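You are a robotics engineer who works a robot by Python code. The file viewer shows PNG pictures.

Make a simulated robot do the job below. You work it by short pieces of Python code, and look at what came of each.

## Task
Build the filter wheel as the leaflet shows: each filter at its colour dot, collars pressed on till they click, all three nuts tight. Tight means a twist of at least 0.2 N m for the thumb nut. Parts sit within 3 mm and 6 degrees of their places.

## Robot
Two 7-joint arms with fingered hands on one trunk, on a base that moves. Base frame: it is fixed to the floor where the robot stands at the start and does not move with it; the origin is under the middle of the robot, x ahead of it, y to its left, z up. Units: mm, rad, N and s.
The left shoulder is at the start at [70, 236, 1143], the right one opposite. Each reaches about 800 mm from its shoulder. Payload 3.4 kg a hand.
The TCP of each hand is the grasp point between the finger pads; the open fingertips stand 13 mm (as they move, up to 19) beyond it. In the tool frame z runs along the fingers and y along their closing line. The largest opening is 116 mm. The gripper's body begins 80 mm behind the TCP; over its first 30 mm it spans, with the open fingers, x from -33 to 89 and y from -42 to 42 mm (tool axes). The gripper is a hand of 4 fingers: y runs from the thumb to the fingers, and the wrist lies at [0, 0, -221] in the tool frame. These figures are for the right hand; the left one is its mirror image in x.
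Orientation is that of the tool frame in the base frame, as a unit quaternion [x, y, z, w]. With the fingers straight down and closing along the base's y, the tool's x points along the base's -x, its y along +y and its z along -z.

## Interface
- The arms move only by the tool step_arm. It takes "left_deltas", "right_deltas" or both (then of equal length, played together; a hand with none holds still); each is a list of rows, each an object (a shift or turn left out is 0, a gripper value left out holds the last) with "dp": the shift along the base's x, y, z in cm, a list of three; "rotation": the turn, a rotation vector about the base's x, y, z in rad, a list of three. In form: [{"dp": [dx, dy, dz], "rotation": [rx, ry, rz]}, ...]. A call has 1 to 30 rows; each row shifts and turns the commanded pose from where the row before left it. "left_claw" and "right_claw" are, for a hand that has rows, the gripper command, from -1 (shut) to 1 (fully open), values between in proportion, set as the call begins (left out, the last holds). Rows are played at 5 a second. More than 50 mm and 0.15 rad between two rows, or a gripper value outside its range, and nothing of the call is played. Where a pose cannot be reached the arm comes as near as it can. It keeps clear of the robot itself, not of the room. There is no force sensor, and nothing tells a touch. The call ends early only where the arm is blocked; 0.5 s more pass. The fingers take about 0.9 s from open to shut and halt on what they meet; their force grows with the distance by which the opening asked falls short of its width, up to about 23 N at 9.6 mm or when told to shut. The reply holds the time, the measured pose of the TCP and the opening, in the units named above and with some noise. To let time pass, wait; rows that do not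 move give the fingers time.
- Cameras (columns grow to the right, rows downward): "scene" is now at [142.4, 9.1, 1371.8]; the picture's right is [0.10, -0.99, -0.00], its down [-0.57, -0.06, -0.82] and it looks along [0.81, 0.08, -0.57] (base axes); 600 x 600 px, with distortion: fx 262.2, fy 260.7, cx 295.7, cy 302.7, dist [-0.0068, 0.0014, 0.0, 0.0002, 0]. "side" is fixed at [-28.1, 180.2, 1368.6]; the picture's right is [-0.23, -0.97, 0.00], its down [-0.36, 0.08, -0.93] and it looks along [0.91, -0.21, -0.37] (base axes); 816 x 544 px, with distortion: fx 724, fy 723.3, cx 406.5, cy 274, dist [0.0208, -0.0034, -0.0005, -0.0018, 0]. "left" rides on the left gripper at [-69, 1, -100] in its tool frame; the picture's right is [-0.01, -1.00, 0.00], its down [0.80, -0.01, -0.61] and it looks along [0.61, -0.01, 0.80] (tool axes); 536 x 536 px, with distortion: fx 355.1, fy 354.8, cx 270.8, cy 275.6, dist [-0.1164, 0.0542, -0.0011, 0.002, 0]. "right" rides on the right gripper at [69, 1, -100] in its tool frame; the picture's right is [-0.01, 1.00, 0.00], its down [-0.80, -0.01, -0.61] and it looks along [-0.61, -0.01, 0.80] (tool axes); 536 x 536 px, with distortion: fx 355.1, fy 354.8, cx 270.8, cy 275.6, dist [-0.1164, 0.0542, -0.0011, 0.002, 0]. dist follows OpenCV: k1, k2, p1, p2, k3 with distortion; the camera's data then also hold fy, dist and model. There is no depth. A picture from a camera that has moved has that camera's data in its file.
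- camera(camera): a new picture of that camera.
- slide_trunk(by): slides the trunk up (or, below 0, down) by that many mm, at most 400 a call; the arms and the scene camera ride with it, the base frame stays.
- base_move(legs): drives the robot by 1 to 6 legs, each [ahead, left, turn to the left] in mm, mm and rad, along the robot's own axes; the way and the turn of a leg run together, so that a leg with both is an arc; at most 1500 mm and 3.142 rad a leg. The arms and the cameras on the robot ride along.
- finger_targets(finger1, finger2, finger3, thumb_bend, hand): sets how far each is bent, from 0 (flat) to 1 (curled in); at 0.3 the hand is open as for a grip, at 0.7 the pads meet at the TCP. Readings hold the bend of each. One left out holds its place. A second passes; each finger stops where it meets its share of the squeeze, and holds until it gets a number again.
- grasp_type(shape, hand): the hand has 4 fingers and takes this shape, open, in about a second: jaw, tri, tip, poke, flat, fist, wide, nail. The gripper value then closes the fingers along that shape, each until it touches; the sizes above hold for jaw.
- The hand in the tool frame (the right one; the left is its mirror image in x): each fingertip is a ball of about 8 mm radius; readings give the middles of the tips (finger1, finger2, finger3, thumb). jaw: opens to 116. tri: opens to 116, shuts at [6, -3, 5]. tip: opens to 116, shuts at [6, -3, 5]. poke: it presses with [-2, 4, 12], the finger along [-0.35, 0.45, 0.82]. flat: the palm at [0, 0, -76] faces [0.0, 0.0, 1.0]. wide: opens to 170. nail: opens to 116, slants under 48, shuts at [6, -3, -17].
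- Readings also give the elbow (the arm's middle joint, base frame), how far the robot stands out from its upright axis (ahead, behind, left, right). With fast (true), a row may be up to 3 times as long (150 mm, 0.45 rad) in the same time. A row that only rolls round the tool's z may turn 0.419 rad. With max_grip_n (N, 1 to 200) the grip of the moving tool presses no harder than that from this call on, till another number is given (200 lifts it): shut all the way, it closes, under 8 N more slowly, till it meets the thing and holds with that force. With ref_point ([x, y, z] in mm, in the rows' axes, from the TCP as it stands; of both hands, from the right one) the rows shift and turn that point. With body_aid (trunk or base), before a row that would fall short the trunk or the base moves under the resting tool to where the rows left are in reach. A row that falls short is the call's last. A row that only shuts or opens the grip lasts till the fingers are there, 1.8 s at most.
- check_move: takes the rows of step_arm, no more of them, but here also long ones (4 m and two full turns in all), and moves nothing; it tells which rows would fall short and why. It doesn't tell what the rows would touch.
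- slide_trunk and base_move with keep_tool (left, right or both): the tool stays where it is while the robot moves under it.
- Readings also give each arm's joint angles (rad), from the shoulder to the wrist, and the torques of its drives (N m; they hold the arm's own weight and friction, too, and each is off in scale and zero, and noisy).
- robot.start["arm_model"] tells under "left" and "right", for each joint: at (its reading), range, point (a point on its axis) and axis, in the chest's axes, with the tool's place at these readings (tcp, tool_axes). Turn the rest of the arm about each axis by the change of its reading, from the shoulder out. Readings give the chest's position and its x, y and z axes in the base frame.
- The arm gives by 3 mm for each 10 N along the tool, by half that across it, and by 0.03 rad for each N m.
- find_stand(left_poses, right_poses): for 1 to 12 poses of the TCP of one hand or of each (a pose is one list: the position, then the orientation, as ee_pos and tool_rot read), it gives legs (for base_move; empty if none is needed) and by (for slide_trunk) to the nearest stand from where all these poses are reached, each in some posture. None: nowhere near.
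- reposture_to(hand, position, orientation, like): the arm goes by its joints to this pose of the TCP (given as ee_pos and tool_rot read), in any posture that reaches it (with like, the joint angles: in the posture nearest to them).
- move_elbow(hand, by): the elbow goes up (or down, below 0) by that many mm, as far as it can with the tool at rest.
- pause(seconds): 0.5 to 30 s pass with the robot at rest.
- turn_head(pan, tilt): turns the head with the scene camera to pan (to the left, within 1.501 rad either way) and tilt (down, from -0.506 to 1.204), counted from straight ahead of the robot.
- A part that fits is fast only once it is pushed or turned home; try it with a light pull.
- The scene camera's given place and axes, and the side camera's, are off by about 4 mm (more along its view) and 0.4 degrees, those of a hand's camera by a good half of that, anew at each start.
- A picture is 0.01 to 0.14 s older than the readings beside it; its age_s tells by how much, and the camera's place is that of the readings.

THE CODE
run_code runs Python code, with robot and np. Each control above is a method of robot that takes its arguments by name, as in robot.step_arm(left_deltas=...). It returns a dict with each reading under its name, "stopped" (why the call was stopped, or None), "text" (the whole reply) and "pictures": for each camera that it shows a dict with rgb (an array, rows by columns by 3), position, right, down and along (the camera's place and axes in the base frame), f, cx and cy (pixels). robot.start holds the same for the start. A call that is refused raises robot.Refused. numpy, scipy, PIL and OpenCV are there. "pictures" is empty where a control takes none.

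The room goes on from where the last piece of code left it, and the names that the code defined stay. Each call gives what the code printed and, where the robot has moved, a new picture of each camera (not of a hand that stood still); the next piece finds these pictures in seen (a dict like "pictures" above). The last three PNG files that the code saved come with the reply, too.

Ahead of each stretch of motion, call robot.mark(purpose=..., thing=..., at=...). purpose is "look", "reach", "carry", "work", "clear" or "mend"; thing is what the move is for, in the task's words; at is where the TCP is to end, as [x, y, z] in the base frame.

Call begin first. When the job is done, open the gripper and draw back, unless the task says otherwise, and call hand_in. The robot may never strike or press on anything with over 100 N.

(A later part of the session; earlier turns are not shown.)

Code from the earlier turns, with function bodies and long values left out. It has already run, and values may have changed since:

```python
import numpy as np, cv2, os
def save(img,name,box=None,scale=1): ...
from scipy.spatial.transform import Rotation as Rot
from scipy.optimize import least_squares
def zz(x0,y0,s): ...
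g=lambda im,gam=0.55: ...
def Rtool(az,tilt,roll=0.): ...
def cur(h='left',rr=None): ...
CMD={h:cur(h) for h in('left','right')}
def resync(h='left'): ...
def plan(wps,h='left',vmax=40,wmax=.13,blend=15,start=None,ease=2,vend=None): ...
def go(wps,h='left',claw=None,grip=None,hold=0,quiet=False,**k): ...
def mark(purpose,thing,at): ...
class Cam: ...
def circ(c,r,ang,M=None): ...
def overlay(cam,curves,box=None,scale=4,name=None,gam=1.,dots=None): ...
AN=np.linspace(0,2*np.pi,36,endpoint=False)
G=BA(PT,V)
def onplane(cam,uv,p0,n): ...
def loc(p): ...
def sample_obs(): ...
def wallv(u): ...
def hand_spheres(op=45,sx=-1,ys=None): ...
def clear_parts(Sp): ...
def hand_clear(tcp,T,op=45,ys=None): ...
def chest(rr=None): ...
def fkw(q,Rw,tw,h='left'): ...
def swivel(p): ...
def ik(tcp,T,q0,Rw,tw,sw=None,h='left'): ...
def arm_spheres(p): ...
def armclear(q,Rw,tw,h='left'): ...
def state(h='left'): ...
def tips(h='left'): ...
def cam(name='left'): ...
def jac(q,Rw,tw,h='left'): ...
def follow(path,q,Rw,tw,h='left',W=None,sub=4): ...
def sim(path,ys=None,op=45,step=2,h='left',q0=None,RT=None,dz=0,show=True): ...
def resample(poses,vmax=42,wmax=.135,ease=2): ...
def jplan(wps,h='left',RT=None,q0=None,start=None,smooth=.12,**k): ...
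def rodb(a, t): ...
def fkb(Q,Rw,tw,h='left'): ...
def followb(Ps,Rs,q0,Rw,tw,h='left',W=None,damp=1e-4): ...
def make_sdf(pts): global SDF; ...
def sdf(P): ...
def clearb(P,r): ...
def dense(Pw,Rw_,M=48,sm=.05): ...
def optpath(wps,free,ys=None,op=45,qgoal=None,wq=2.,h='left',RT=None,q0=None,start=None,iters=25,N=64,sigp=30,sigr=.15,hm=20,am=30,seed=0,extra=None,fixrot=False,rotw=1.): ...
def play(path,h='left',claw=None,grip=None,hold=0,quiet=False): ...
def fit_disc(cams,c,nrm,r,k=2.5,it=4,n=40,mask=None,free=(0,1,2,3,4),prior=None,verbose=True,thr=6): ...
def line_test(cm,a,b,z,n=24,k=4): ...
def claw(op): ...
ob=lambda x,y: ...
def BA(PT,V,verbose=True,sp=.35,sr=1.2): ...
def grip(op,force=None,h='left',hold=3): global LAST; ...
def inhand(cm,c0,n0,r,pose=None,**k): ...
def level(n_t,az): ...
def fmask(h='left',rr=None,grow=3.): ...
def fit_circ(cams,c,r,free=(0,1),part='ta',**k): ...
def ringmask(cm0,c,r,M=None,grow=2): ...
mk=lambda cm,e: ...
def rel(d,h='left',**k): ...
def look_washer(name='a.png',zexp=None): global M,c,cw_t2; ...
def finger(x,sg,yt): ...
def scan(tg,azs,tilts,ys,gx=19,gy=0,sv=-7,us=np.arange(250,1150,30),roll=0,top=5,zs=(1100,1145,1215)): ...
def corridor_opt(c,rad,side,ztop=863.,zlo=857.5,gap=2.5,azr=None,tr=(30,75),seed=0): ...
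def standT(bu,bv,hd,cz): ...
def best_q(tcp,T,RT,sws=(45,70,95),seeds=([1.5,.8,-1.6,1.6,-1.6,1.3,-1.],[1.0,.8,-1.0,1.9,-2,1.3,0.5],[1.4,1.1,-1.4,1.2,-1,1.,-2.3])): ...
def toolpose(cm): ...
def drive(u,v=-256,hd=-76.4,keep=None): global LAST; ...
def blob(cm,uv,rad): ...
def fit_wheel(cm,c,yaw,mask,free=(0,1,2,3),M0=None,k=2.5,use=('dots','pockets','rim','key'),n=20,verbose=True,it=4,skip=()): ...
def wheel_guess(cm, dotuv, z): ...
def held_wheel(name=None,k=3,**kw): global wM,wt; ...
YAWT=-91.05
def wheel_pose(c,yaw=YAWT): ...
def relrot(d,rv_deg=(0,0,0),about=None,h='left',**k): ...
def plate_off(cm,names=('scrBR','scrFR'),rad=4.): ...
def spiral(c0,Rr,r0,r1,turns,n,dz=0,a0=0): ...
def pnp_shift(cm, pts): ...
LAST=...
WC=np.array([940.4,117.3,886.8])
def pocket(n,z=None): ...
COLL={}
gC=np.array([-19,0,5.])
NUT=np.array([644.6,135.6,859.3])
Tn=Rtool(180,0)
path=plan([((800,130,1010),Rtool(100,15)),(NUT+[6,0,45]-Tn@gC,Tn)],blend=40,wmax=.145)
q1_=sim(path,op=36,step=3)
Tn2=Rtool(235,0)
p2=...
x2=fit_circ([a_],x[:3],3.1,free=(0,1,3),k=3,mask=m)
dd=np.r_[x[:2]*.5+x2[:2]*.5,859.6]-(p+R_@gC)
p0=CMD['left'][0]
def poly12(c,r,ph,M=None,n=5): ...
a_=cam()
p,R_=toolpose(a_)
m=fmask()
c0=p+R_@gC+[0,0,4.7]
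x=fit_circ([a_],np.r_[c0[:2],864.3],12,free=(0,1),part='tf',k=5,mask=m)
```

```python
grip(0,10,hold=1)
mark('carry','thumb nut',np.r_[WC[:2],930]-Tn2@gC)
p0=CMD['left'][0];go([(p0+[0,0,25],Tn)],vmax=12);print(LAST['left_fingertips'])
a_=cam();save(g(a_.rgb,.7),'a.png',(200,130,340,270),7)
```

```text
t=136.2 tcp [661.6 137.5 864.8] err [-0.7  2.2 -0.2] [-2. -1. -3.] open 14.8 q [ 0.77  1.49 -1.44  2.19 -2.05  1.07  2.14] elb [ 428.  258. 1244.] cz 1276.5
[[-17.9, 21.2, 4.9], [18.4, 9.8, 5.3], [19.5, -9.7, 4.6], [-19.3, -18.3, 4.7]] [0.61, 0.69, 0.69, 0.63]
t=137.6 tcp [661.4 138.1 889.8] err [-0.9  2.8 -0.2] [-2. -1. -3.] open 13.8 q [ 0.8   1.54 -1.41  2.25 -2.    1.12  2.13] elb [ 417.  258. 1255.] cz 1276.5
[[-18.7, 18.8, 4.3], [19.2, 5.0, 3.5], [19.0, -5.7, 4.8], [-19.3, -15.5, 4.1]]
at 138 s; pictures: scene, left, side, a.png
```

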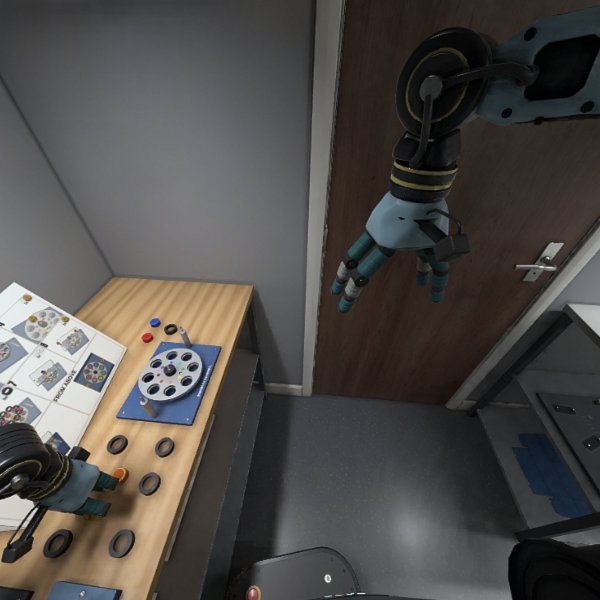

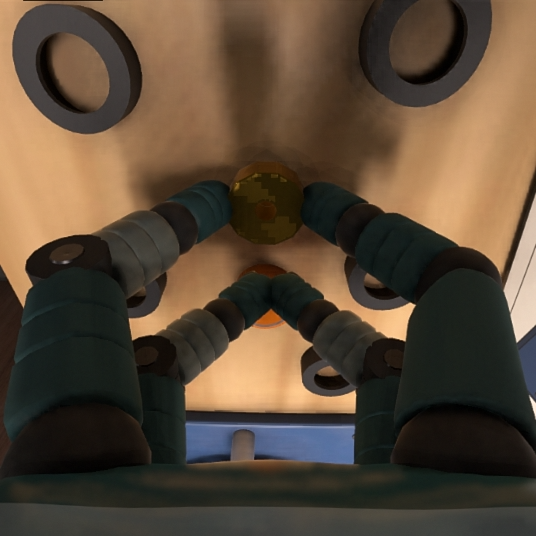

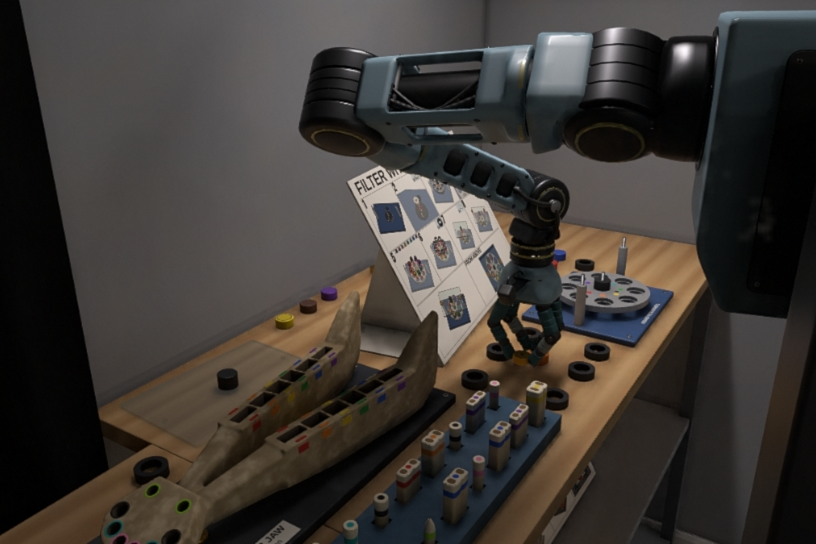

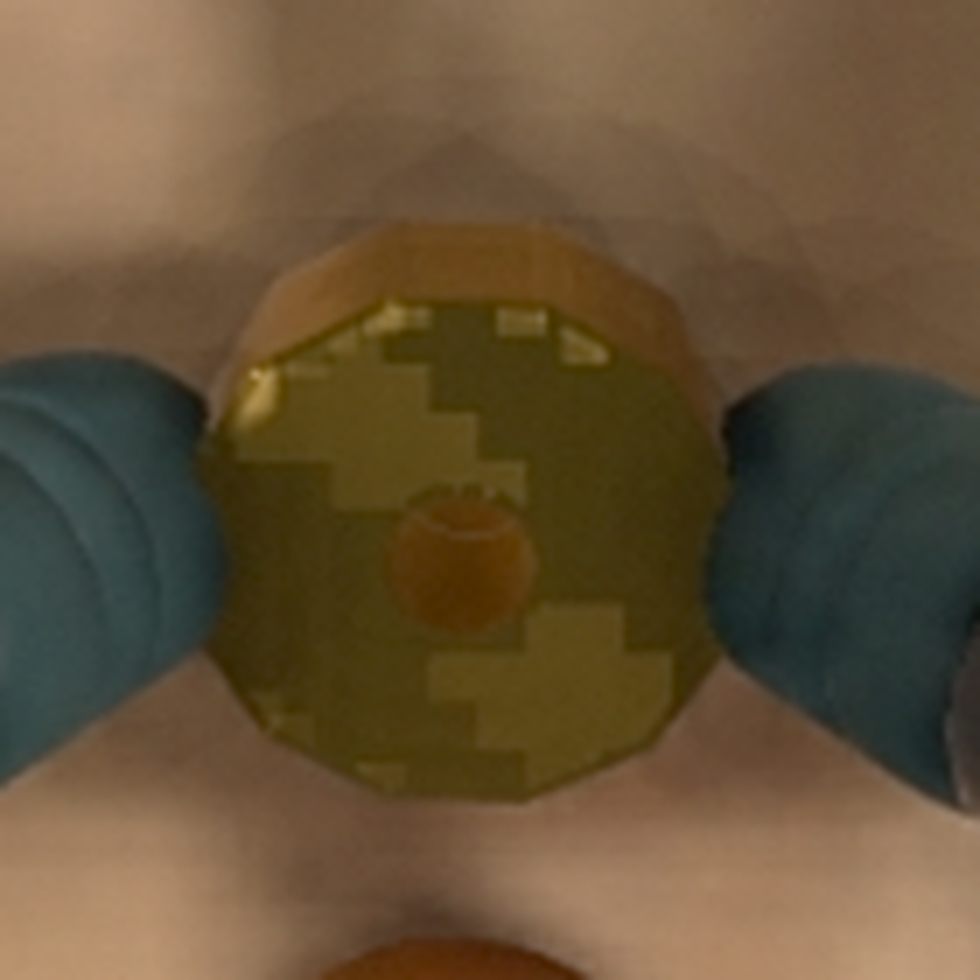

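```python
import inspect
print([m for m in dir(Cam) if not m.startswith('__')])
print(G); print(COLL)
sc=cam('scene');sd=cam('side');lf=cam('left')
save(sc.rgb,'a.png',scale=1.6);save(sd.rgb,'b.png',scale=1.3);save(lf.rgb,'c.png',scale=1.6)
print(LAST['text'] if 'text' in LAST else LAST.keys())
```

```text
['f', 'onz', 'pose', 'proj', 'ray']
{'green': array([919.92, 535.75, 864.53]), 'brass2': array([873.96, 539.78, 864.79]), 'washer': array([789.91, 537.14, 856.78]), 'purple': array([733.49, 545.85, 862.39]), 'brown': array([669.88, 542.09, 863.23]), 'yellow': array([602.79, 537.37, 862.73]), 'brass3': array([561.97, 395.96, 862.78]), 'foot': array([587.96, 433.41, 852.51]), 'leaf tl': array([ 594.83,  391.88, 1113.78]), 'orange': array([707.59, 134.31, 862.24]), 'brass': array([644.51, 135.55, 863.05]), 'red': array([1073.27,  262.26,  862.02]), 'blue': array([1136.58,  267.59,  862.38]), 'postL': array([835.53, 119.39, 946.78]), 'postR': array([1045.7 ,  115.43,  947.72]), 'axle': array([940.35, 117.25, 916.15]), 'scrFL': array([833.5 ,  36.71, 861.58]), 'scrBL': array([836.38, 200.89, 861.4 ]), 'scrFR': array([1044.02,   33.34,  861.25]), 'scrBR': array([1046.83,  197.66,  860.98]), 'toothY': array([525.34,  65.52, 919.4 ]), 'toothP': array([526.07, 121.74, 905.55]), 'teal': array([1036.73,  536.79,  865.22]), 'gusR': array([932.2 , 469.85, 843.83]), 'footR': array([1008.33,  494.42,  848.77]), 'leaf br': array([1030.34,  303.67,  853.58]), 'collarR': array([1115.77,  206.17,  858.95]), 'wash2': array([898.08, 277.37, 865.49]), 'pnut': array([882.06, 305.6 , 892.49]), 'pcorn': array([880.08, 287.4 , 863.44]), 'pscr': array([879.93, 320.55, 918.29]), 'ppur': array([926.23, 321.63, 908.47]), 'pred': array([900.54, 313.17, 898.27]), 'pora': array([901.43, 306.45, 883.96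]), 'ppin': array([920.47, 307.36, 883.3 ]), 'dblue': array([1214.79,  445.57,  860.06]), 'dpurple': array([1191.28,  448.27,  859.79]), 'dbrown': array([1172.82,  433.32,  860.05]), 'dred': array([1169.65,  409.37,  860.54]), 'dyellow': array([1208.54,  388.72,  860.53]), 'keyhole': array([1216.17,  398.26,  859.99]), 'hub': array([1201.63,  418.31,  875.17]), 'dorange': array([1185.24,  391.28,  860.34]), 'pin': array([939.63,  91.32, 884.21])}
{0: array([597.3 , 187.19, 860.  ]), 1: array([691.51, 193.76, 860.  ]), 2: array([765.27, 176.66, 860.  ]), 3: array([606.74,  72.38, 860.  ]), 4: array([698.78,  66.94, 860.  ]), 5: array([768.87,  67.35, 860.  ]), 'R': array([1113.61,  205.02,  861.1 ]), 'L': array([227.29, 411.21, 857.9 ])}
clock: 137.6
left_ee_pos: [827.7, -192.0, 889.8]
left_tool_rot: [0.923, -0.385, 0.0, 0.001]
left_opening: 13.8
left_shape: tip
left_bend: [0.62, 0.71, 0.71, 0.63]
left_fingertips: [[-18.7, 18.8, 4.3], [19.2, 5.0, 3.5], [19.0, -5.7, 4.8], [-19.3, -15.5, 4.1]]
left_joint angles: [0.796, 1.545, -1.407, 2.246, -1.998, 1.119, 2.128]
left_joint torques: [5.4, 4.7, 4.02, 0.74, 0.01, 0.07, -0.07]
left_elbow: [740.0, 66.0, 1255.0]
right_ee_pos: [633.1, -681.6, 1256.9]
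right_tool_rot: [0.271, 0.963, 0.0, -0.001]
right_opening: 115.7
right_shape: jaw
right_bend: [0.3, 0.3, 0.3, 0.3]
right_fingertips: [[19.1, 66.1, 5.1], [-19.1, 65.6, 5.1], [-19.4, -66.5, 5.0], [19.1, -65.7, 4.6]]
right_joint angles: [-0.255, 2.559, 0.644, 1.899, -0.623, 1.419, 2.292]
right_joint torques: [6.87, 1.86, 4.5, -4.68, -0.03, 0.12, -0.02]
right_elbow: [327.5, -715.4, 1497.0]
left joints allow a turn about the tool's z of: [5.061, -0.873]
trunk travel left (down, up): [-784.0, 156.0]
robot x, y, heading: [392.2, -317.7, -0.553]
stands out: [444.0, 263.0, 575.0, 446.0]
chest position: [394.6, -320.1, 1276.5]
chest axes: [[0.8539, -0.5205, -0.0017], [0.5205, 0.8539, -0.0007], [0.0019, -0.0003, 1.0]]
head pan, tilt: [-0.152, 0.749]
at 138 s; pictures: a.png, b.png, c.png
```

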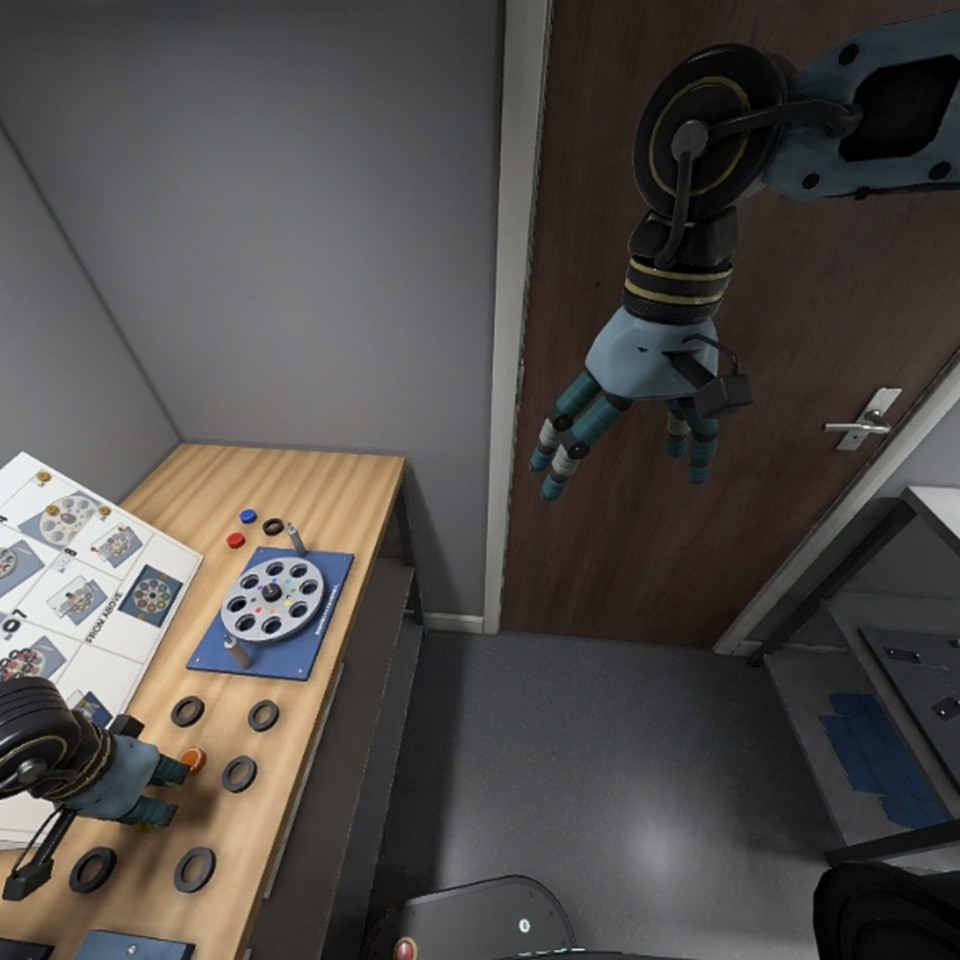

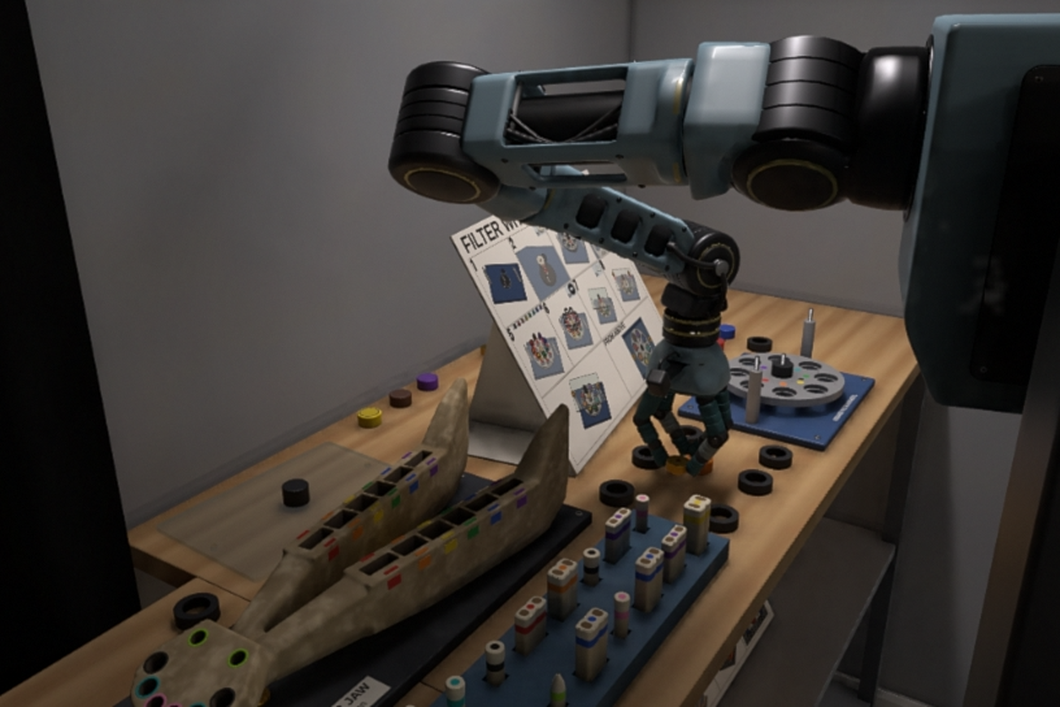

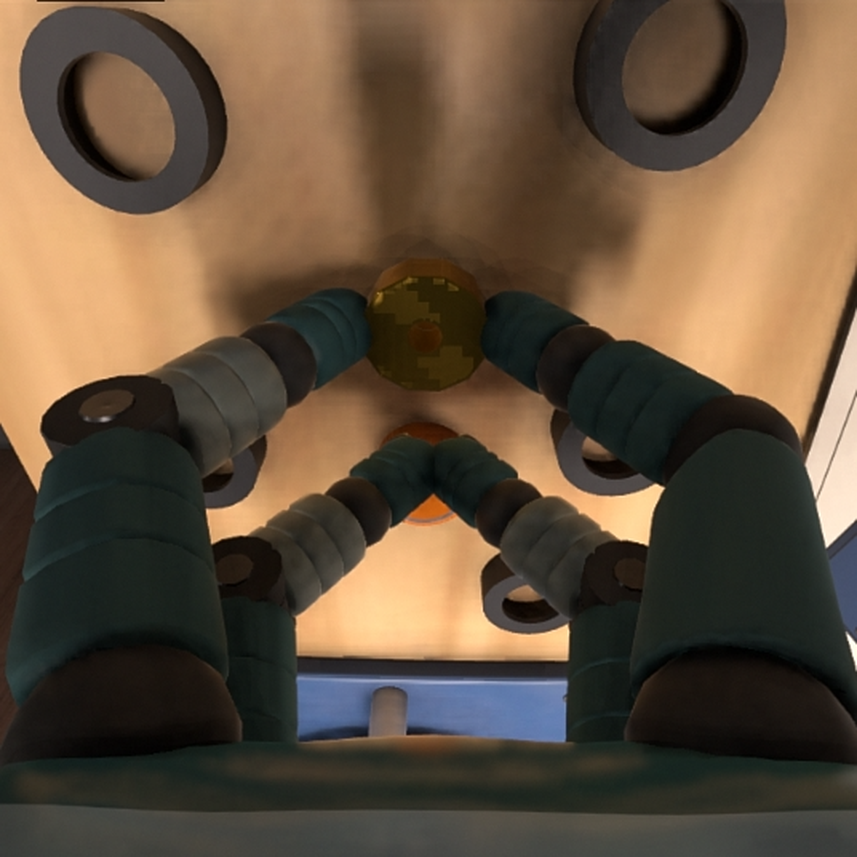

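```python
resync();print(CMD['left'][0],NUT)
AX=np.array([940.35,117.25,916.])
nT=np.array([-19.5,1.8,0.])   # nut top centre in tool frame
def nutpose(c,az,ztcp,n=None):
    n=nT if n is None else n
    T=Rtool(az,0);p=np.array([c[0],c[1],0])-T@np.array([n[0],n[1],0]);p[2]=ztcp;return p,T
pA,TA=nutpose(AX,235,948)
path=plan([(np.array([690,136,975.]),Rtool(188,0)),(np.array([835,128,995.]),Rtool(213,0)),(pA+[0,0,32],Rtool(232,0)),(pA,TA)],blend=30)
q=sim(path,op=25,step=2)
stroke=[nutpose(AX,az,925) for az in np.arange(235,-80,-7.5)]
q2=sim([(pA,TA)]+stroke,op=25,step=4,q0=q)
```

```text
[661.4  138.12 889.8 ] [644.6 135.6 859.3]
0 [661. 138. 890.] e 0.0 [ 0.8   1.54 -1.41  2.25 -2.    1.12  2.13] sw 77 arm 133 {'obs': 60, 'wall': 390, 'table': 52}
2 [676. 137. 933.] e 0.1 [ 0.88  1.57 -1.33  2.29 -1.88  1.24  2.17] sw 81 arm 168 {'obs': 86, 'wall': 390, 'table': 96}
4 [719. 134. 979.] e 0.2 [ 0.98  1.45 -1.23  2.22 -1.77  1.42  2.32] sw 88 arm 170 {'obs': 84, 'wall': 391, 'table': 142}
6 [791. 130. 989.] e 0.2 [ 1.06  1.19 -1.19  1.96 -1.78  1.55  2.51] sw 96 arm 136 {'obs': 29, 'wall': 393, 'table': 152}
8 [864. 130. 991.] e 0.2 [ 1.14  0.94 -1.2   1.64 -1.82  1.61  2.64] sw 102 arm 131 {'obs': 30, 'wall': 395, 'table': 154}
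10 [934. 133. 979.] e 0.3 [ 1.21  0.68 -1.21  1.23 -1.88  1.59  2.7 ] sw 105 arm 165 {'obs': 66, 'wall': 395, 'table': 142}
12 [950. 134. 948.] e 0.0 [ 1.18  0.59 -1.23  1.07 -1.91  1.52  2.73] sw 106 arm 175 {'obs': 39, 'wall': 396, 'table': 111}
0 [950. 134. 948.] e 0.0 [ 1.18  0.59 -1.23  1.07 -1.91  1.52  2.73] sw 106 arm 175 {'obs': 39, 'wall': 396, 'table': 111}
4 [956. 129. 925.] e 0.0 [ 1.18  0.54 -1.27  0.99 -1.9   1.46  2.32] sw 104 arm 170 {'obs': 35, 'wall': 393, 'table': 88}
8 [960. 120. 925.] e 0.0 [ 1.2   0.52 -1.3   0.98 -1.88  1.45  1.81] sw 103 arm 168 {'obs': 50, 'wall': 404, 'table': 88}
12 [958. 110. 925.] e 0.0 [ 1.21  0.52 -1.34  1.02 -1.86  1.45  1.32] sw 102 arm 169 {'obs': 38, 'wall': 412, 'table': 88}
16 [952. 102. 925.] e 0.0 [ 1.21  0.55 -1.37  1.08 -1.84  1.44  0.85] sw 100 arm 171 {'obs': 26, 'wall': 395, 'table': 88}
20 [943.  98. 925.] e 0.0 [ 1.22  0.59 -1.4   1.16 -1.83  1.43  0.36] sw 98 arm 171 {'obs': 39, 'wall': 386, 'table': 88}
24 [933.  99. 925.] e 0.0 [ 1.23  0.63 -1.43  1.22 -1.81  1.42 -0.13] sw 97 arm 170 {'obs': 35, 'wall': 394, 'table': 88}
28 [925. 105. 925.] e 0.0 [ 1.24  0.67 -1.46  1.27 -1.79  1.4  -0.65] sw 95 arm 167 {'obs': 37, 'wall': 415, 'table': 88}
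32 [921. 115. 925.] e 0.0 [ 1.25  0.7  -1.48  1.27 -1.77  1.39 -1.19] sw 94 arm 164 {'obs': 53, 'wall': 410, 'table': 88}
36 [922. 125. 925.] e 0.0 [ 1.27  0.71 -1.5   1.25 -1.75  1.38 -1.74] sw 92 arm 165 {'obs': 41, 'wall': 398, 'table': 88}
40 [928. 133. 925.] e 0.0 [ 1.28  0.69 -1.52  1.19 -1.73  1.37 -2.3 ] sw 92 arm 169 {'obs': 29, 'wall': 399, 'table': 88}
42 [933. 135. 925.] e 0.0 [ 1.29  0.67 -1.52  1.16 -1.72  1.37 -2.58] sw 91 arm 172 {'obs': 37, 'wall': 400, 'table': 88}
at 138 s; pictures: none, as the robot has not moved
```

```python
mark('carry','thumb nut',pA-[0,0,25])
r=play(path,hold=1)
b_=cam('left');save(g(b_.rgb,.8),'a.png',scale=1.6)
print(LAST['left_fingertips'],LAST['left_joint torques'])
```

```text
t=140.4 tcp [949.1 130.9 948.9] err [-0.9 -3.3  0.9] [ 4.  2. -5.] open 13.8 q [ 1.21  0.6  -1.29  1.09 -1.87  1.5   2.75] elb [ 647.  166. 1202.] cz 1279.0
[[-18.7, 18.8, 4.3], [19.2, 5.0, 3.5], [19.0, -5.7, 4.8], [-19.3, -15.5, 4.1]] [14.78, 1.77, 5.22, 1.57, -0.13, -0.02, -0.01]
at 140 s; pictures: scene, left, side, a.png
```

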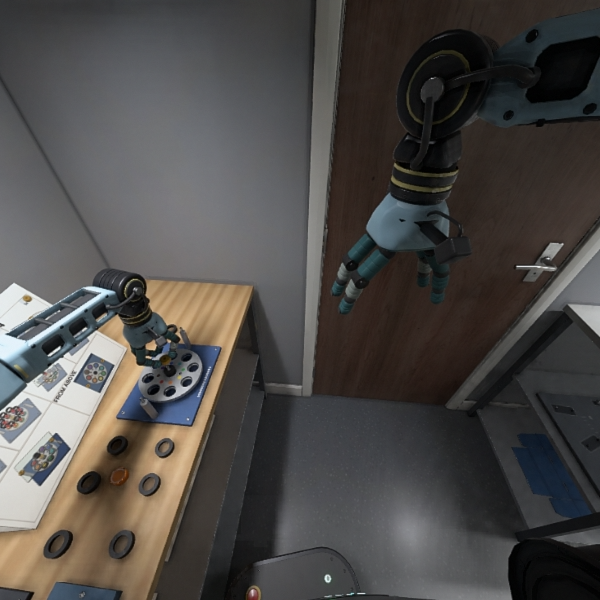

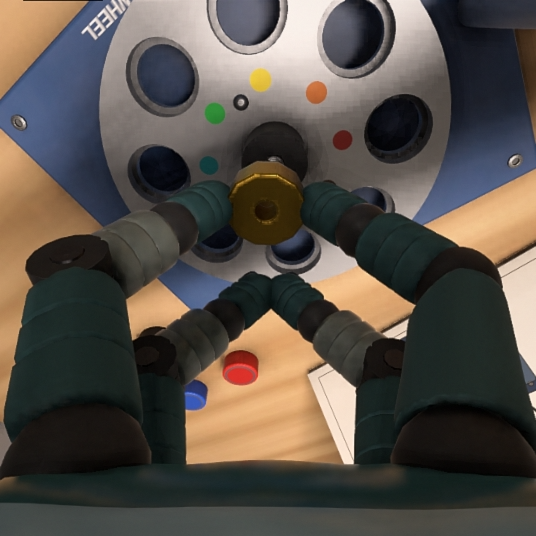

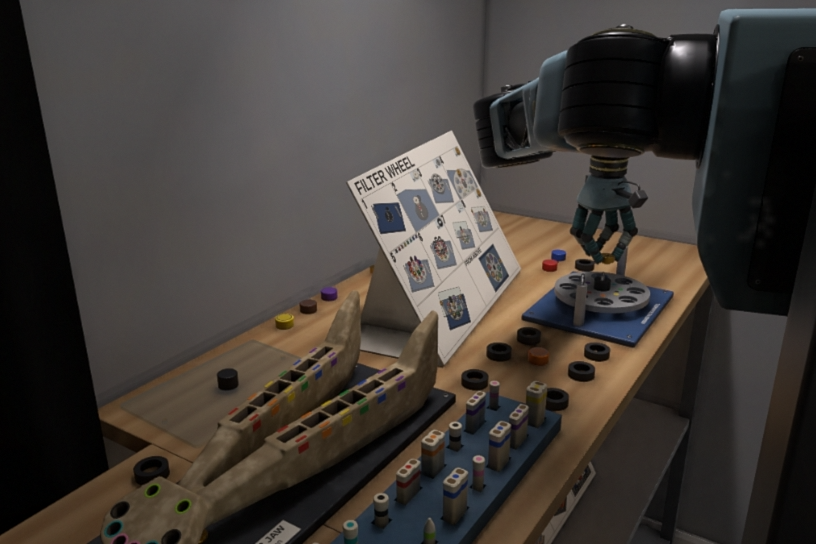

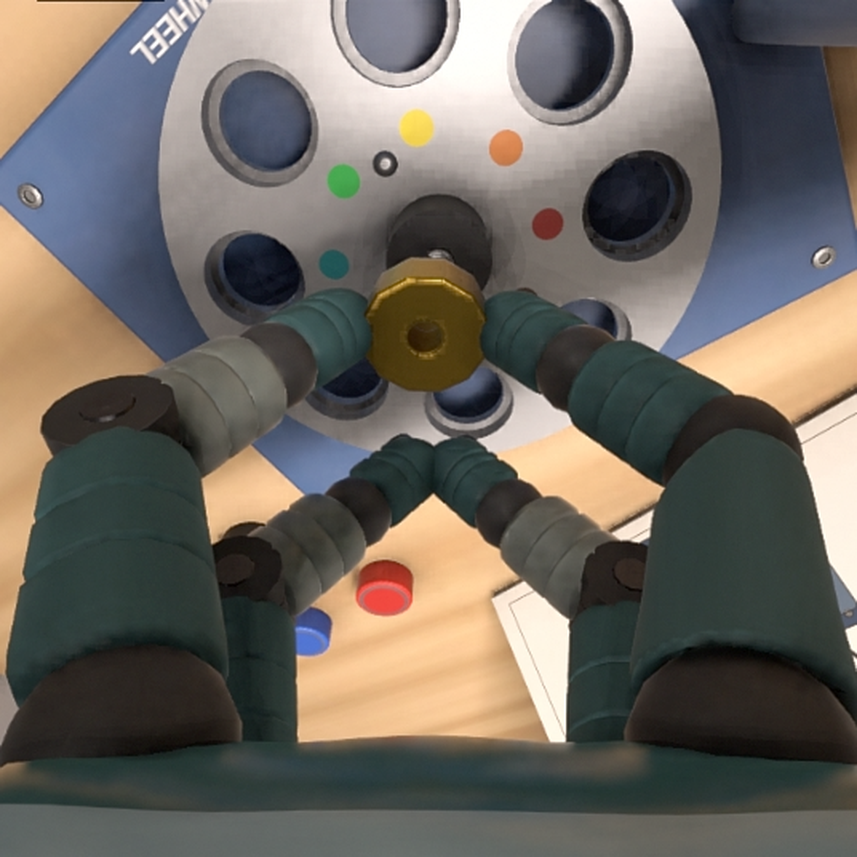

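```python
fm=fmask()
p_,R_t=toolpose(b_)
nutc=p_+R_t@nT
nm=ringmask(b_,nutc,18,grow=4)
x,M,L=fit_wheel(b_,WC,YAWT,lambda c,e:fm(c,e)&nm(c,e),k=6,free=(0,1,2,3),it=5)
x,M,L=fit_wheel(b_,x[:3],x[3],lambda c,e:fm(c,e)&nm(c,e),k=2.5,free=(0,1,2,3,4,5))
print('tool',p_,cur()[0])
print('wheel in tool',R_t.T@(x[:3]-p_))
overlay(b_,[L],None,1.8,'a.png')
overlay(b_,[circ(nutc,12.5,AN),circ(nutc,3.3,AN[::3]),circ(nutc-[0,0,10],12.5,AN)],(215,120,320,255),8,'b.png',gam=.6)
```

```text
wheel [939.48 118.06 887.06 -91.03   0.     0.  ] med 0.13 n 184
 wheel [939.49 118.06 887.06 -91.03  -0.06   0.05] med 0.13 n 184
tool [950.53 131.2  948.35] [949.13 130.92 948.9 ]
wheel in tool [-17.13  -1.32  61.28]
at 140 s; pictures: a.png, b.png
```

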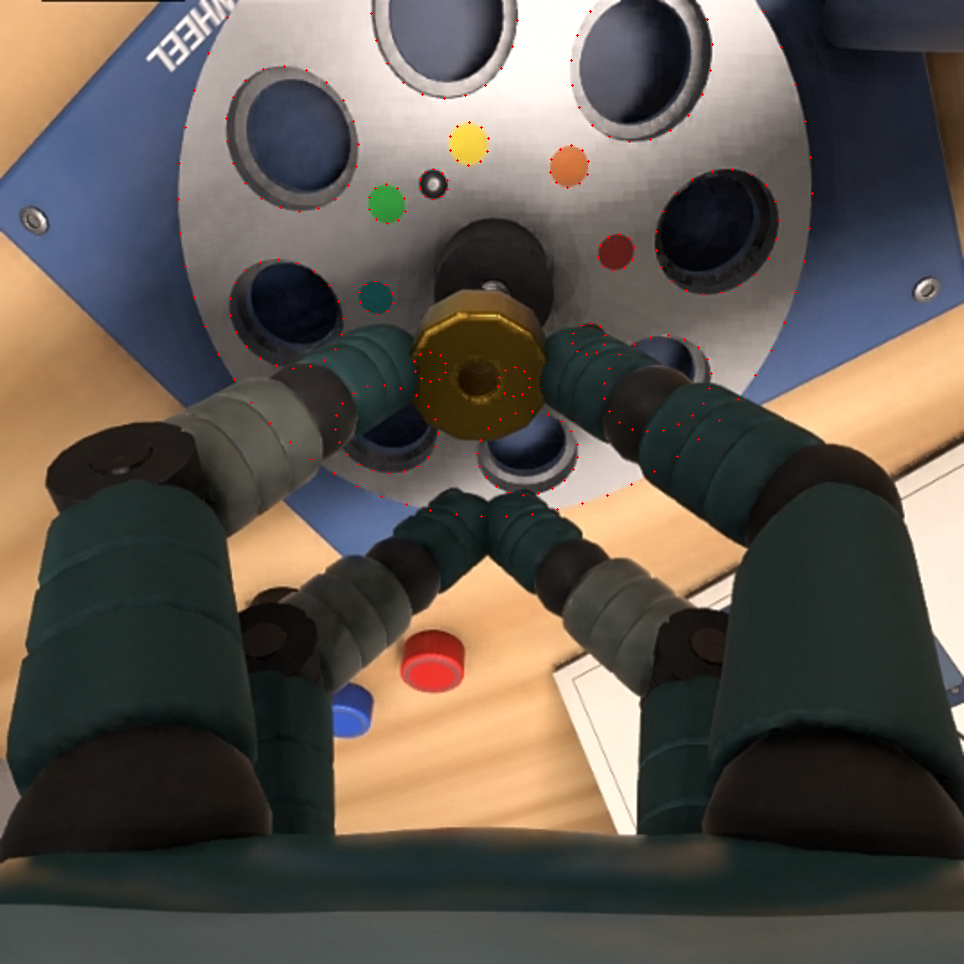

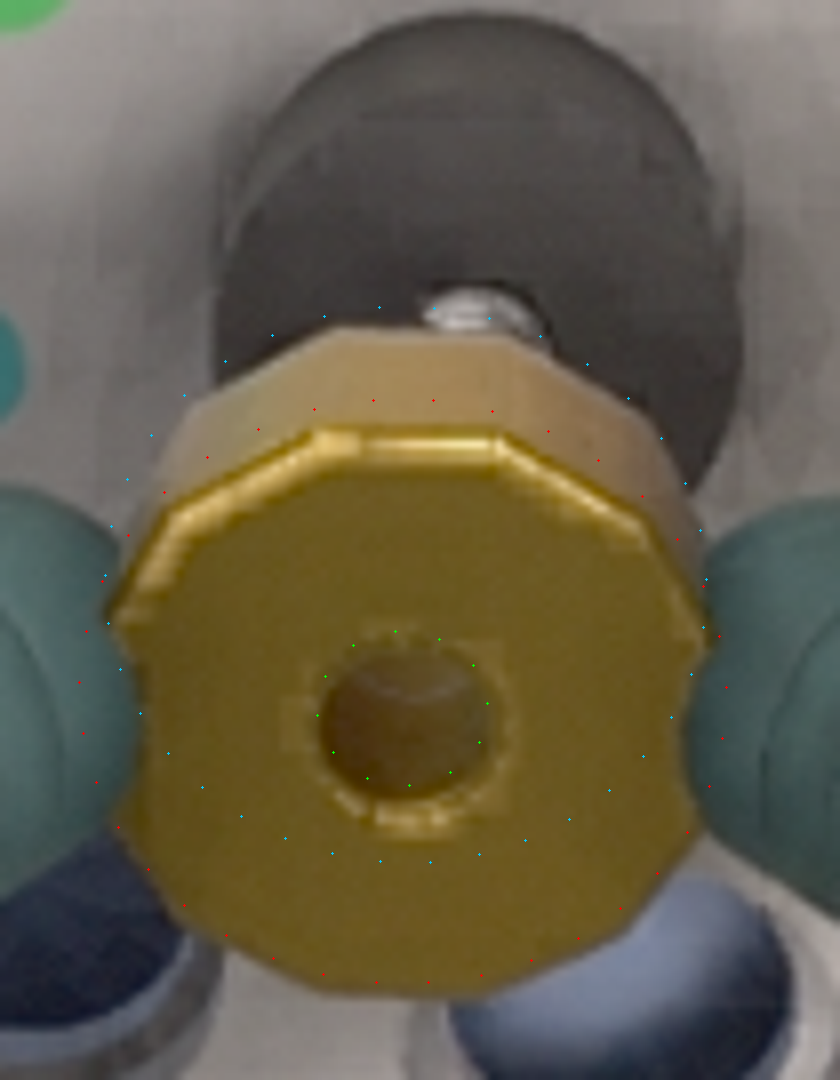

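```python
Z=zz(215,120,8)
# vertex index k: angle = ph+30k in the tool's x-y plane
top={0:Z(315,430),1:Z(505,430),2:Z(648,520),3:Z(712,645),5:Z(625,935),6:Z(485,995),7:Z(325,992),8:Z(190,920),10:Z(107,620),11:Z(170,515)}
bot={0:Z(338,328),1:Z(505,333),2:Z(638,412),11:Z(192,410)}
def nutpts(x,ks,z):
    an=x[3]+np.radians(30)*np.array(ks);P=np.stack([np.cos(an)*x[4],np.sin(an)*x[4],0*an+z],1)
    return P@Rot.from_rotvec([x[5],x[6],0]).as_matrix().T+x[:3]
def res(y):
    x=np.r_[y[:2],0.8,y[2:]]
    a=b_.proj(nutpts(x,list(top),0)@R_t.T+p_)-np.array(list(top.values()))
    b=b_.proj(nutpts(x,list(bot),x[7])@R_t.T+p_)-np.array(list(bot.values()))
    return np.r_[a.ravel(),b.ravel()]
s=least_squares(res,[-19,1.5,np.radians(165),12.5,0,0,9]);print(s.x.round(3),s.fun.std())
hole=b_.ray(Z(408,720));d=R_t.T@hole;o=R_t.T@(b_.pose()[1]-p_);print('hole at z=0',o+d*(0-o[2])/d[2])
```

```text
[-18.42   1.62   2.88  12.54   0.02   0.03  10.96] 0.8693520558650123
hole at z=0 [-19.04   1.58   0.  ]
at 140 s; pictures: none, as the robot has not moved
```

```python
nB=np.array([-18.3,1.35,15.])
nb=p_+R_t@nB;print('nut bottom',nb)
d=np.r_[x[:2]-nb[:2],(x[2]+29.3+0.5)-nb[2]];print(d)
c0=CMD['left'][0]
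r=go([c0+d*[1,1,.45],c0+d],vmax=6,hold=1,blend=2)
def wheelrel(cm,nut=nB,show=True,skip=(),extra=None,k=6):
    fm=fmask();p_,R_t=toolpose(cm);nm=ringmask(cm,p_+R_t@np.array([nut[0],nut[1],2.]),17,grow=4)
    mk=(lambda c,e:fm(c,e)&nm(c,e)) if extra is None else (lambda c,e:fm(c,e)&nm(c,e)&extra(c,e))
    x,M,L=fit_wheel(cm,WC,YAWT,mk,k=k,free=(0,1,2,3),it=5,verbose=False,skip=skip)
    x,M,L=fit_wheel(cm,x[:3],x[3],mk,k=2.5,free=(0,1,2,3),skip=skip,verbose=show)
    nb=p_+R_t@nut
    if show: print('nut bottom rel. wheel top centre',(nb-x[:3]).round(2),'tool',p_.round(1))
    return x,nb-x[:3],L
b_=cam('left');x,e,L=wheelrel(b_)
print(LAST['left_fingertips'],LAST['left_joint torques'])
overlay(b_,[],(175,100,360,285),5,'b.png',gam=.6)
```

```text
nut bottom [941.1  115.47 933.33]
[ -1.61   2.6  -16.47]
t=141.9 tcp [950.  136.2 933.1] err [ 1.6 -0.6  1.6] [ 4. -1. -5.] open 11.7 q [ 1.19  0.6  -1.3   1.06 -1.88  1.46  2.73] elb [ 645.  164. 1196.] cz 1279.0
 wheel [940.32 118.06 887.66 -91.11   0.     0.  ] med 0.12 n 181
nut bottom rel. wheel top centre [ 0.7   2.44 30.44] tool [950.5 136.2 933.1]
[[-18.7, 18.8, 4.3], [19.2, 5.0, 3.5], [19.0, -5.7, 4.8], [-18.7, -16.1, 5.3]] [14.63, 0.74, 5.21, 0.58, -0.02, -0.02, -0.05]
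at 142 s; pictures: scene, left, side, b.png
```

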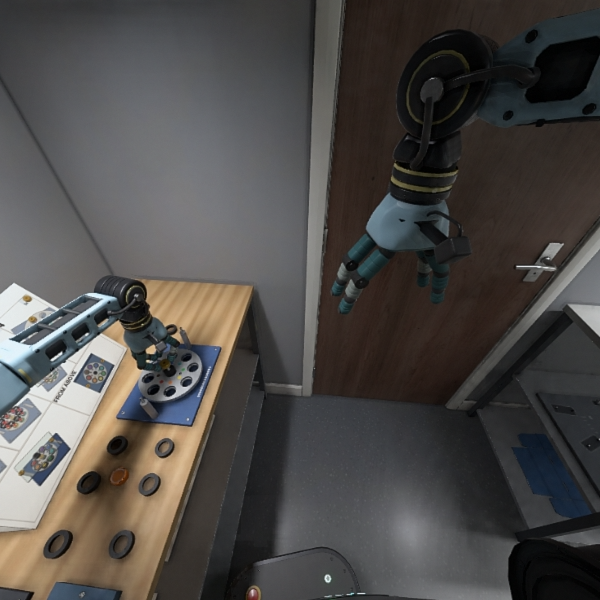

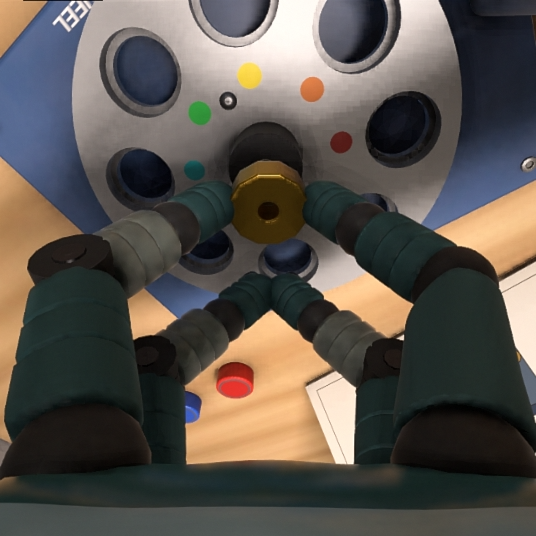

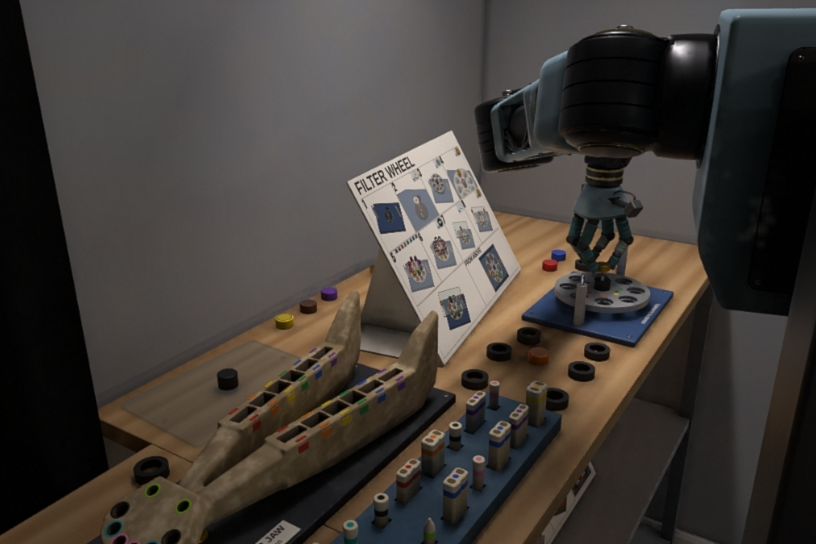

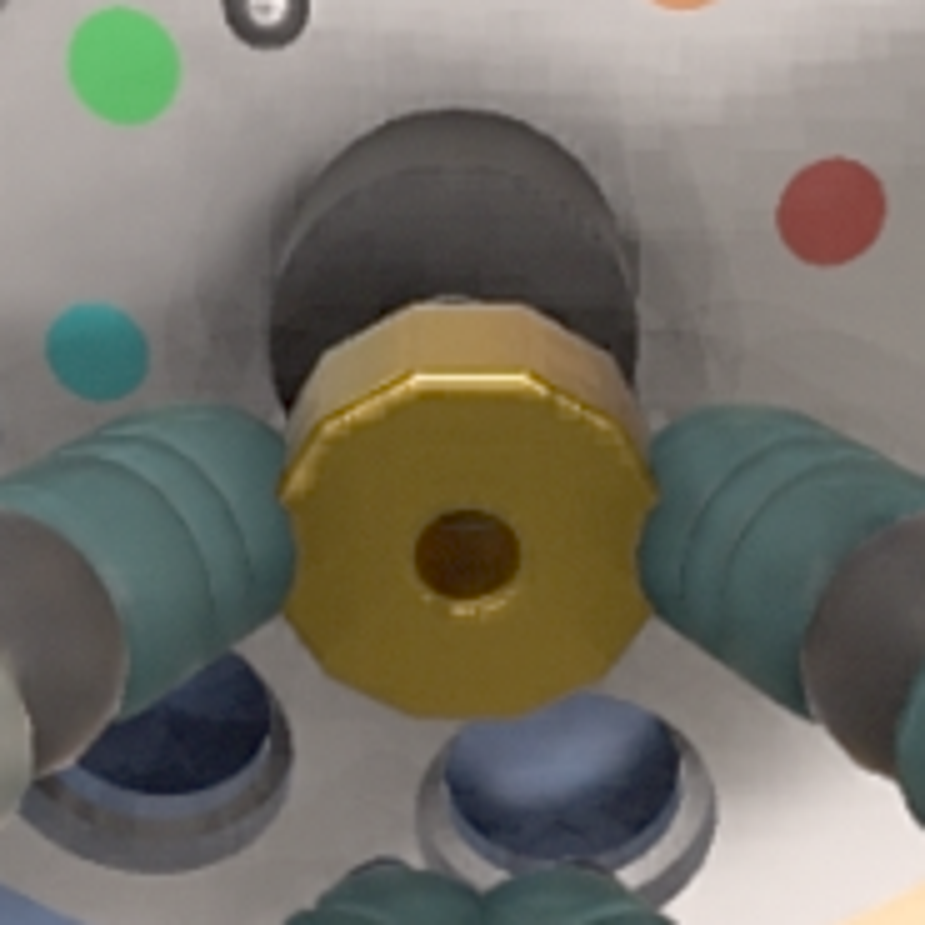

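```python
def nutpx(cm,guess=(268,210)):
    # centre of the hole on the nut's top face -> tool frame at z=0
    p_,R_t=toolpose(cm);c=cm.onz(guess,p_[2]);xx=fit_circ([cm],c,3.2,free=(0,1,3),k=2.5,verbose=False)
    return R_t.T@(xx[:3]-p_),xx[3]
print(nutpx(b_))
c0=CMD['left'][0]
r=go([c0+[-.1,-2.8,0],c0+[-.1,-2.8,-2.2]],vmax=2,hold=2,blend=.5)
b_=cam('left');h_,r_=nutpx(b_);print(h_,r_)
x,e,L=wheelrel(b_,np.r_[h_[:2]+[.6,-.2],15])
print(LAST['left_fingertips'],LAST['left_joint torques'])
overlay(b_,[],(175,100,360,285),5,'b.png',gam=.6)
```

```text
(array([-18.65,   0.83,  -0.04]), np.float64(3.255017378254538))
t=143.4 tcp [949.3 132.5 930.1] err [ 0.9 -1.6  0.8] [ 4. -1. -5.] open 11.7 q [ 1.18  0.6  -1.3   1.07 -1.88  1.46  2.74] elb [ 644.  164. 1195.] cz 1278.9
[-18.83   0.82  -0.04] 3.3493884646542735
 wheel [939.81 117.7  887.5  -91.     0.     0.  ] med 0.12 n 174
nut bottom rel. wheel top centre [ 0.45 -0.17 27.89] tool [950.2 132.8 930.4]
[[-18.7, 18.8, 4.3], [19.2, 5.0, 3.5], [19.0, -5.7, 4.8], [-18.7, -16.1, 5.3]] [15.1, 1.59, 4.84, 2.09, -0.03, -0.01, 0.0]
at 143 s; pictures: scene, side, b.png
```

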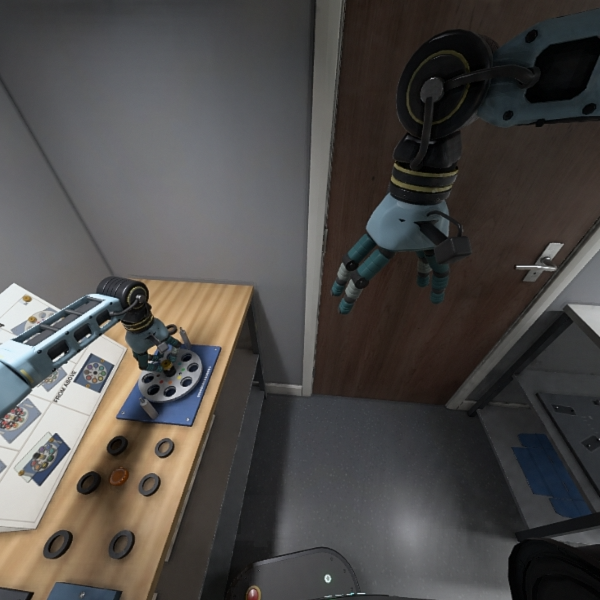

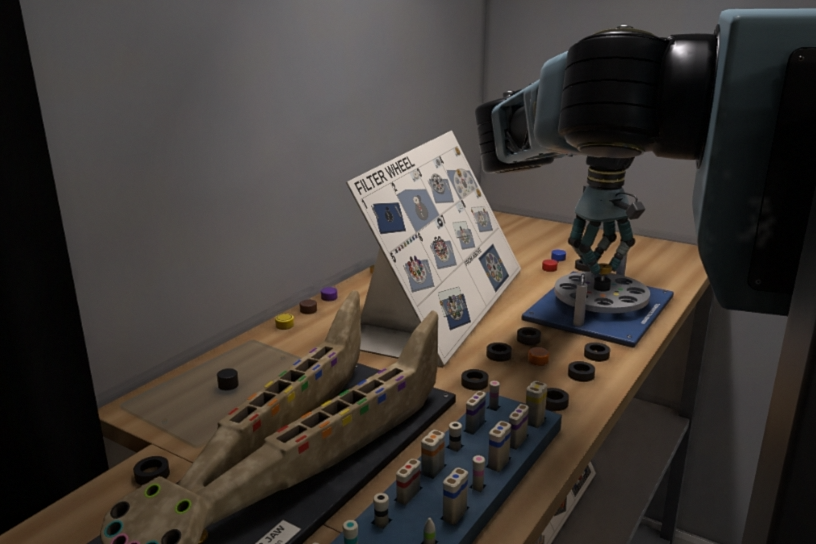

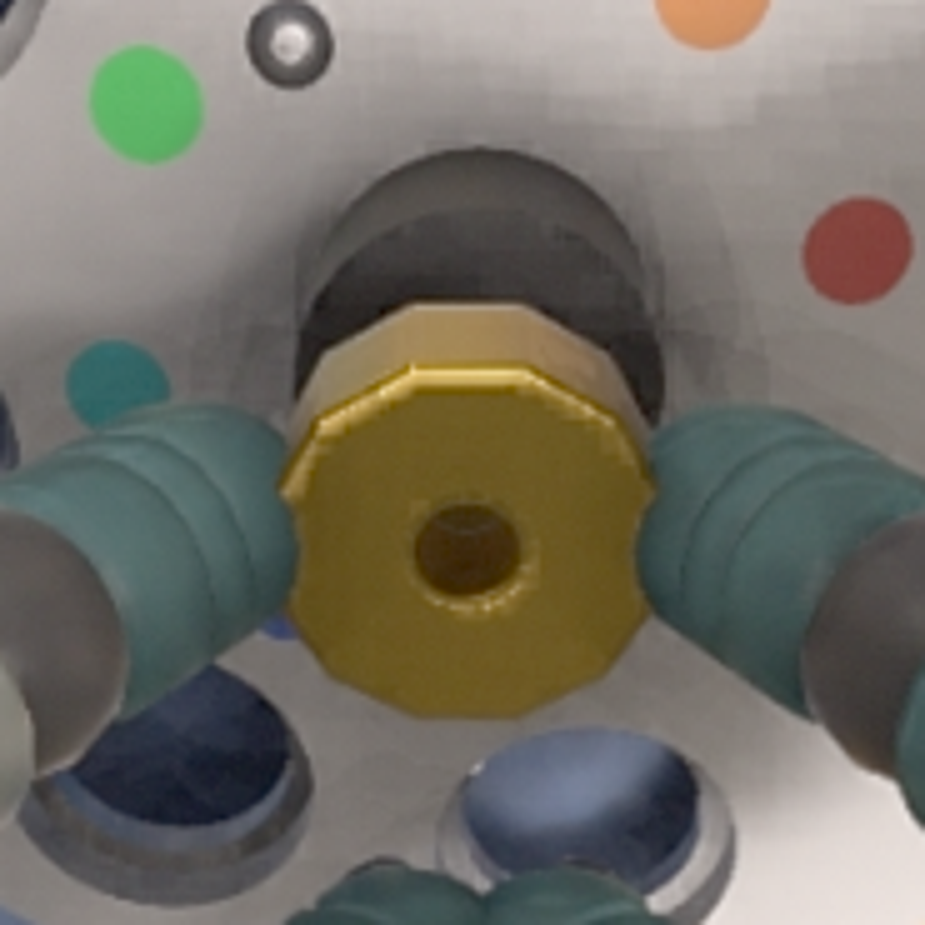

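```python
def azof(R_): return np.degrees(np.arctan2(-R_[1,0],-R_[0,0]))
def turn(c,n,az0,az1,z0,z1,step=.14,zf=None,ease=True):
    N=int(np.ceil(abs(np.radians(az1-az0))/step))+(1 if ease else 0)
    w=np.ones(N)
    if ease and N>2: w[0]=w[-1]=.5
    t=np.r_[0,np.cumsum(w)]/w.sum()
    return [nutpose(c,az0+(az1-az0)*s,z0+(z1-z0)*(s if zf is None else zf(s)),n) for s in t]
nN=np.array([-18.4,.7,0])
cA=(CMD['left'][0]+CMD['left'][1]@nN)[:2]-np.array([.3,-.1]);z0=CMD['left'][0][2];print(cA,z0)
mark('work','thumb nut',np.r_[nutpose(cA,145,z0-3,nN)[0]])
pth=turn(cA,nN,235,145,z0,z0-3,zf=lambda s:min(1,s*3)*.8+.2*s)
pth[0]=CMD['left']
r=play(pth,hold=1)
b_=cam('left');h_,r_=nutpx(b_);print(h_,r_)
x,e,L=wheelrel(b_,np.r_[h_[:2]+[.6,-.2],15])
print(LAST['left_fingertips'],LAST['left_joint torques'])
overlay(b_,[],(175,100,360,285),5,'b.png',gam=.6)
```

```text
[938.07 118.68] 929.3315806574176
t=146.4 tcp [953.7 106.7 927.8] err [ 0.2 -2.   1.5] [6. 5. 4.] open 11.7 q [ 1.23  0.56 -1.39  1.08 -1.83  1.43  1.24] elb [ 656.  158. 1201.] cz 1279.0
[-18.82   0.6    0.15] 3.3437813110617247
 wheel [940.86 119.17 887.73 -91.16   0.     0.  ] med 0.14 n 164
nut bottom rel. wheel top centre [-0.29 -0.14 25.56] tool [955.8 108.9 928.1]
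[[-18.6, 17.2, 4.3], [19.2, 5.0, 3.5], [19.0, -5.7, 4.8], [-19.4, -17.2, 5.0]] [13.61, 0.9, 4.16, 1.9, 0.5, 0.17, 0.0]
at 146 s; pictures: scene, left, side, b.png
```

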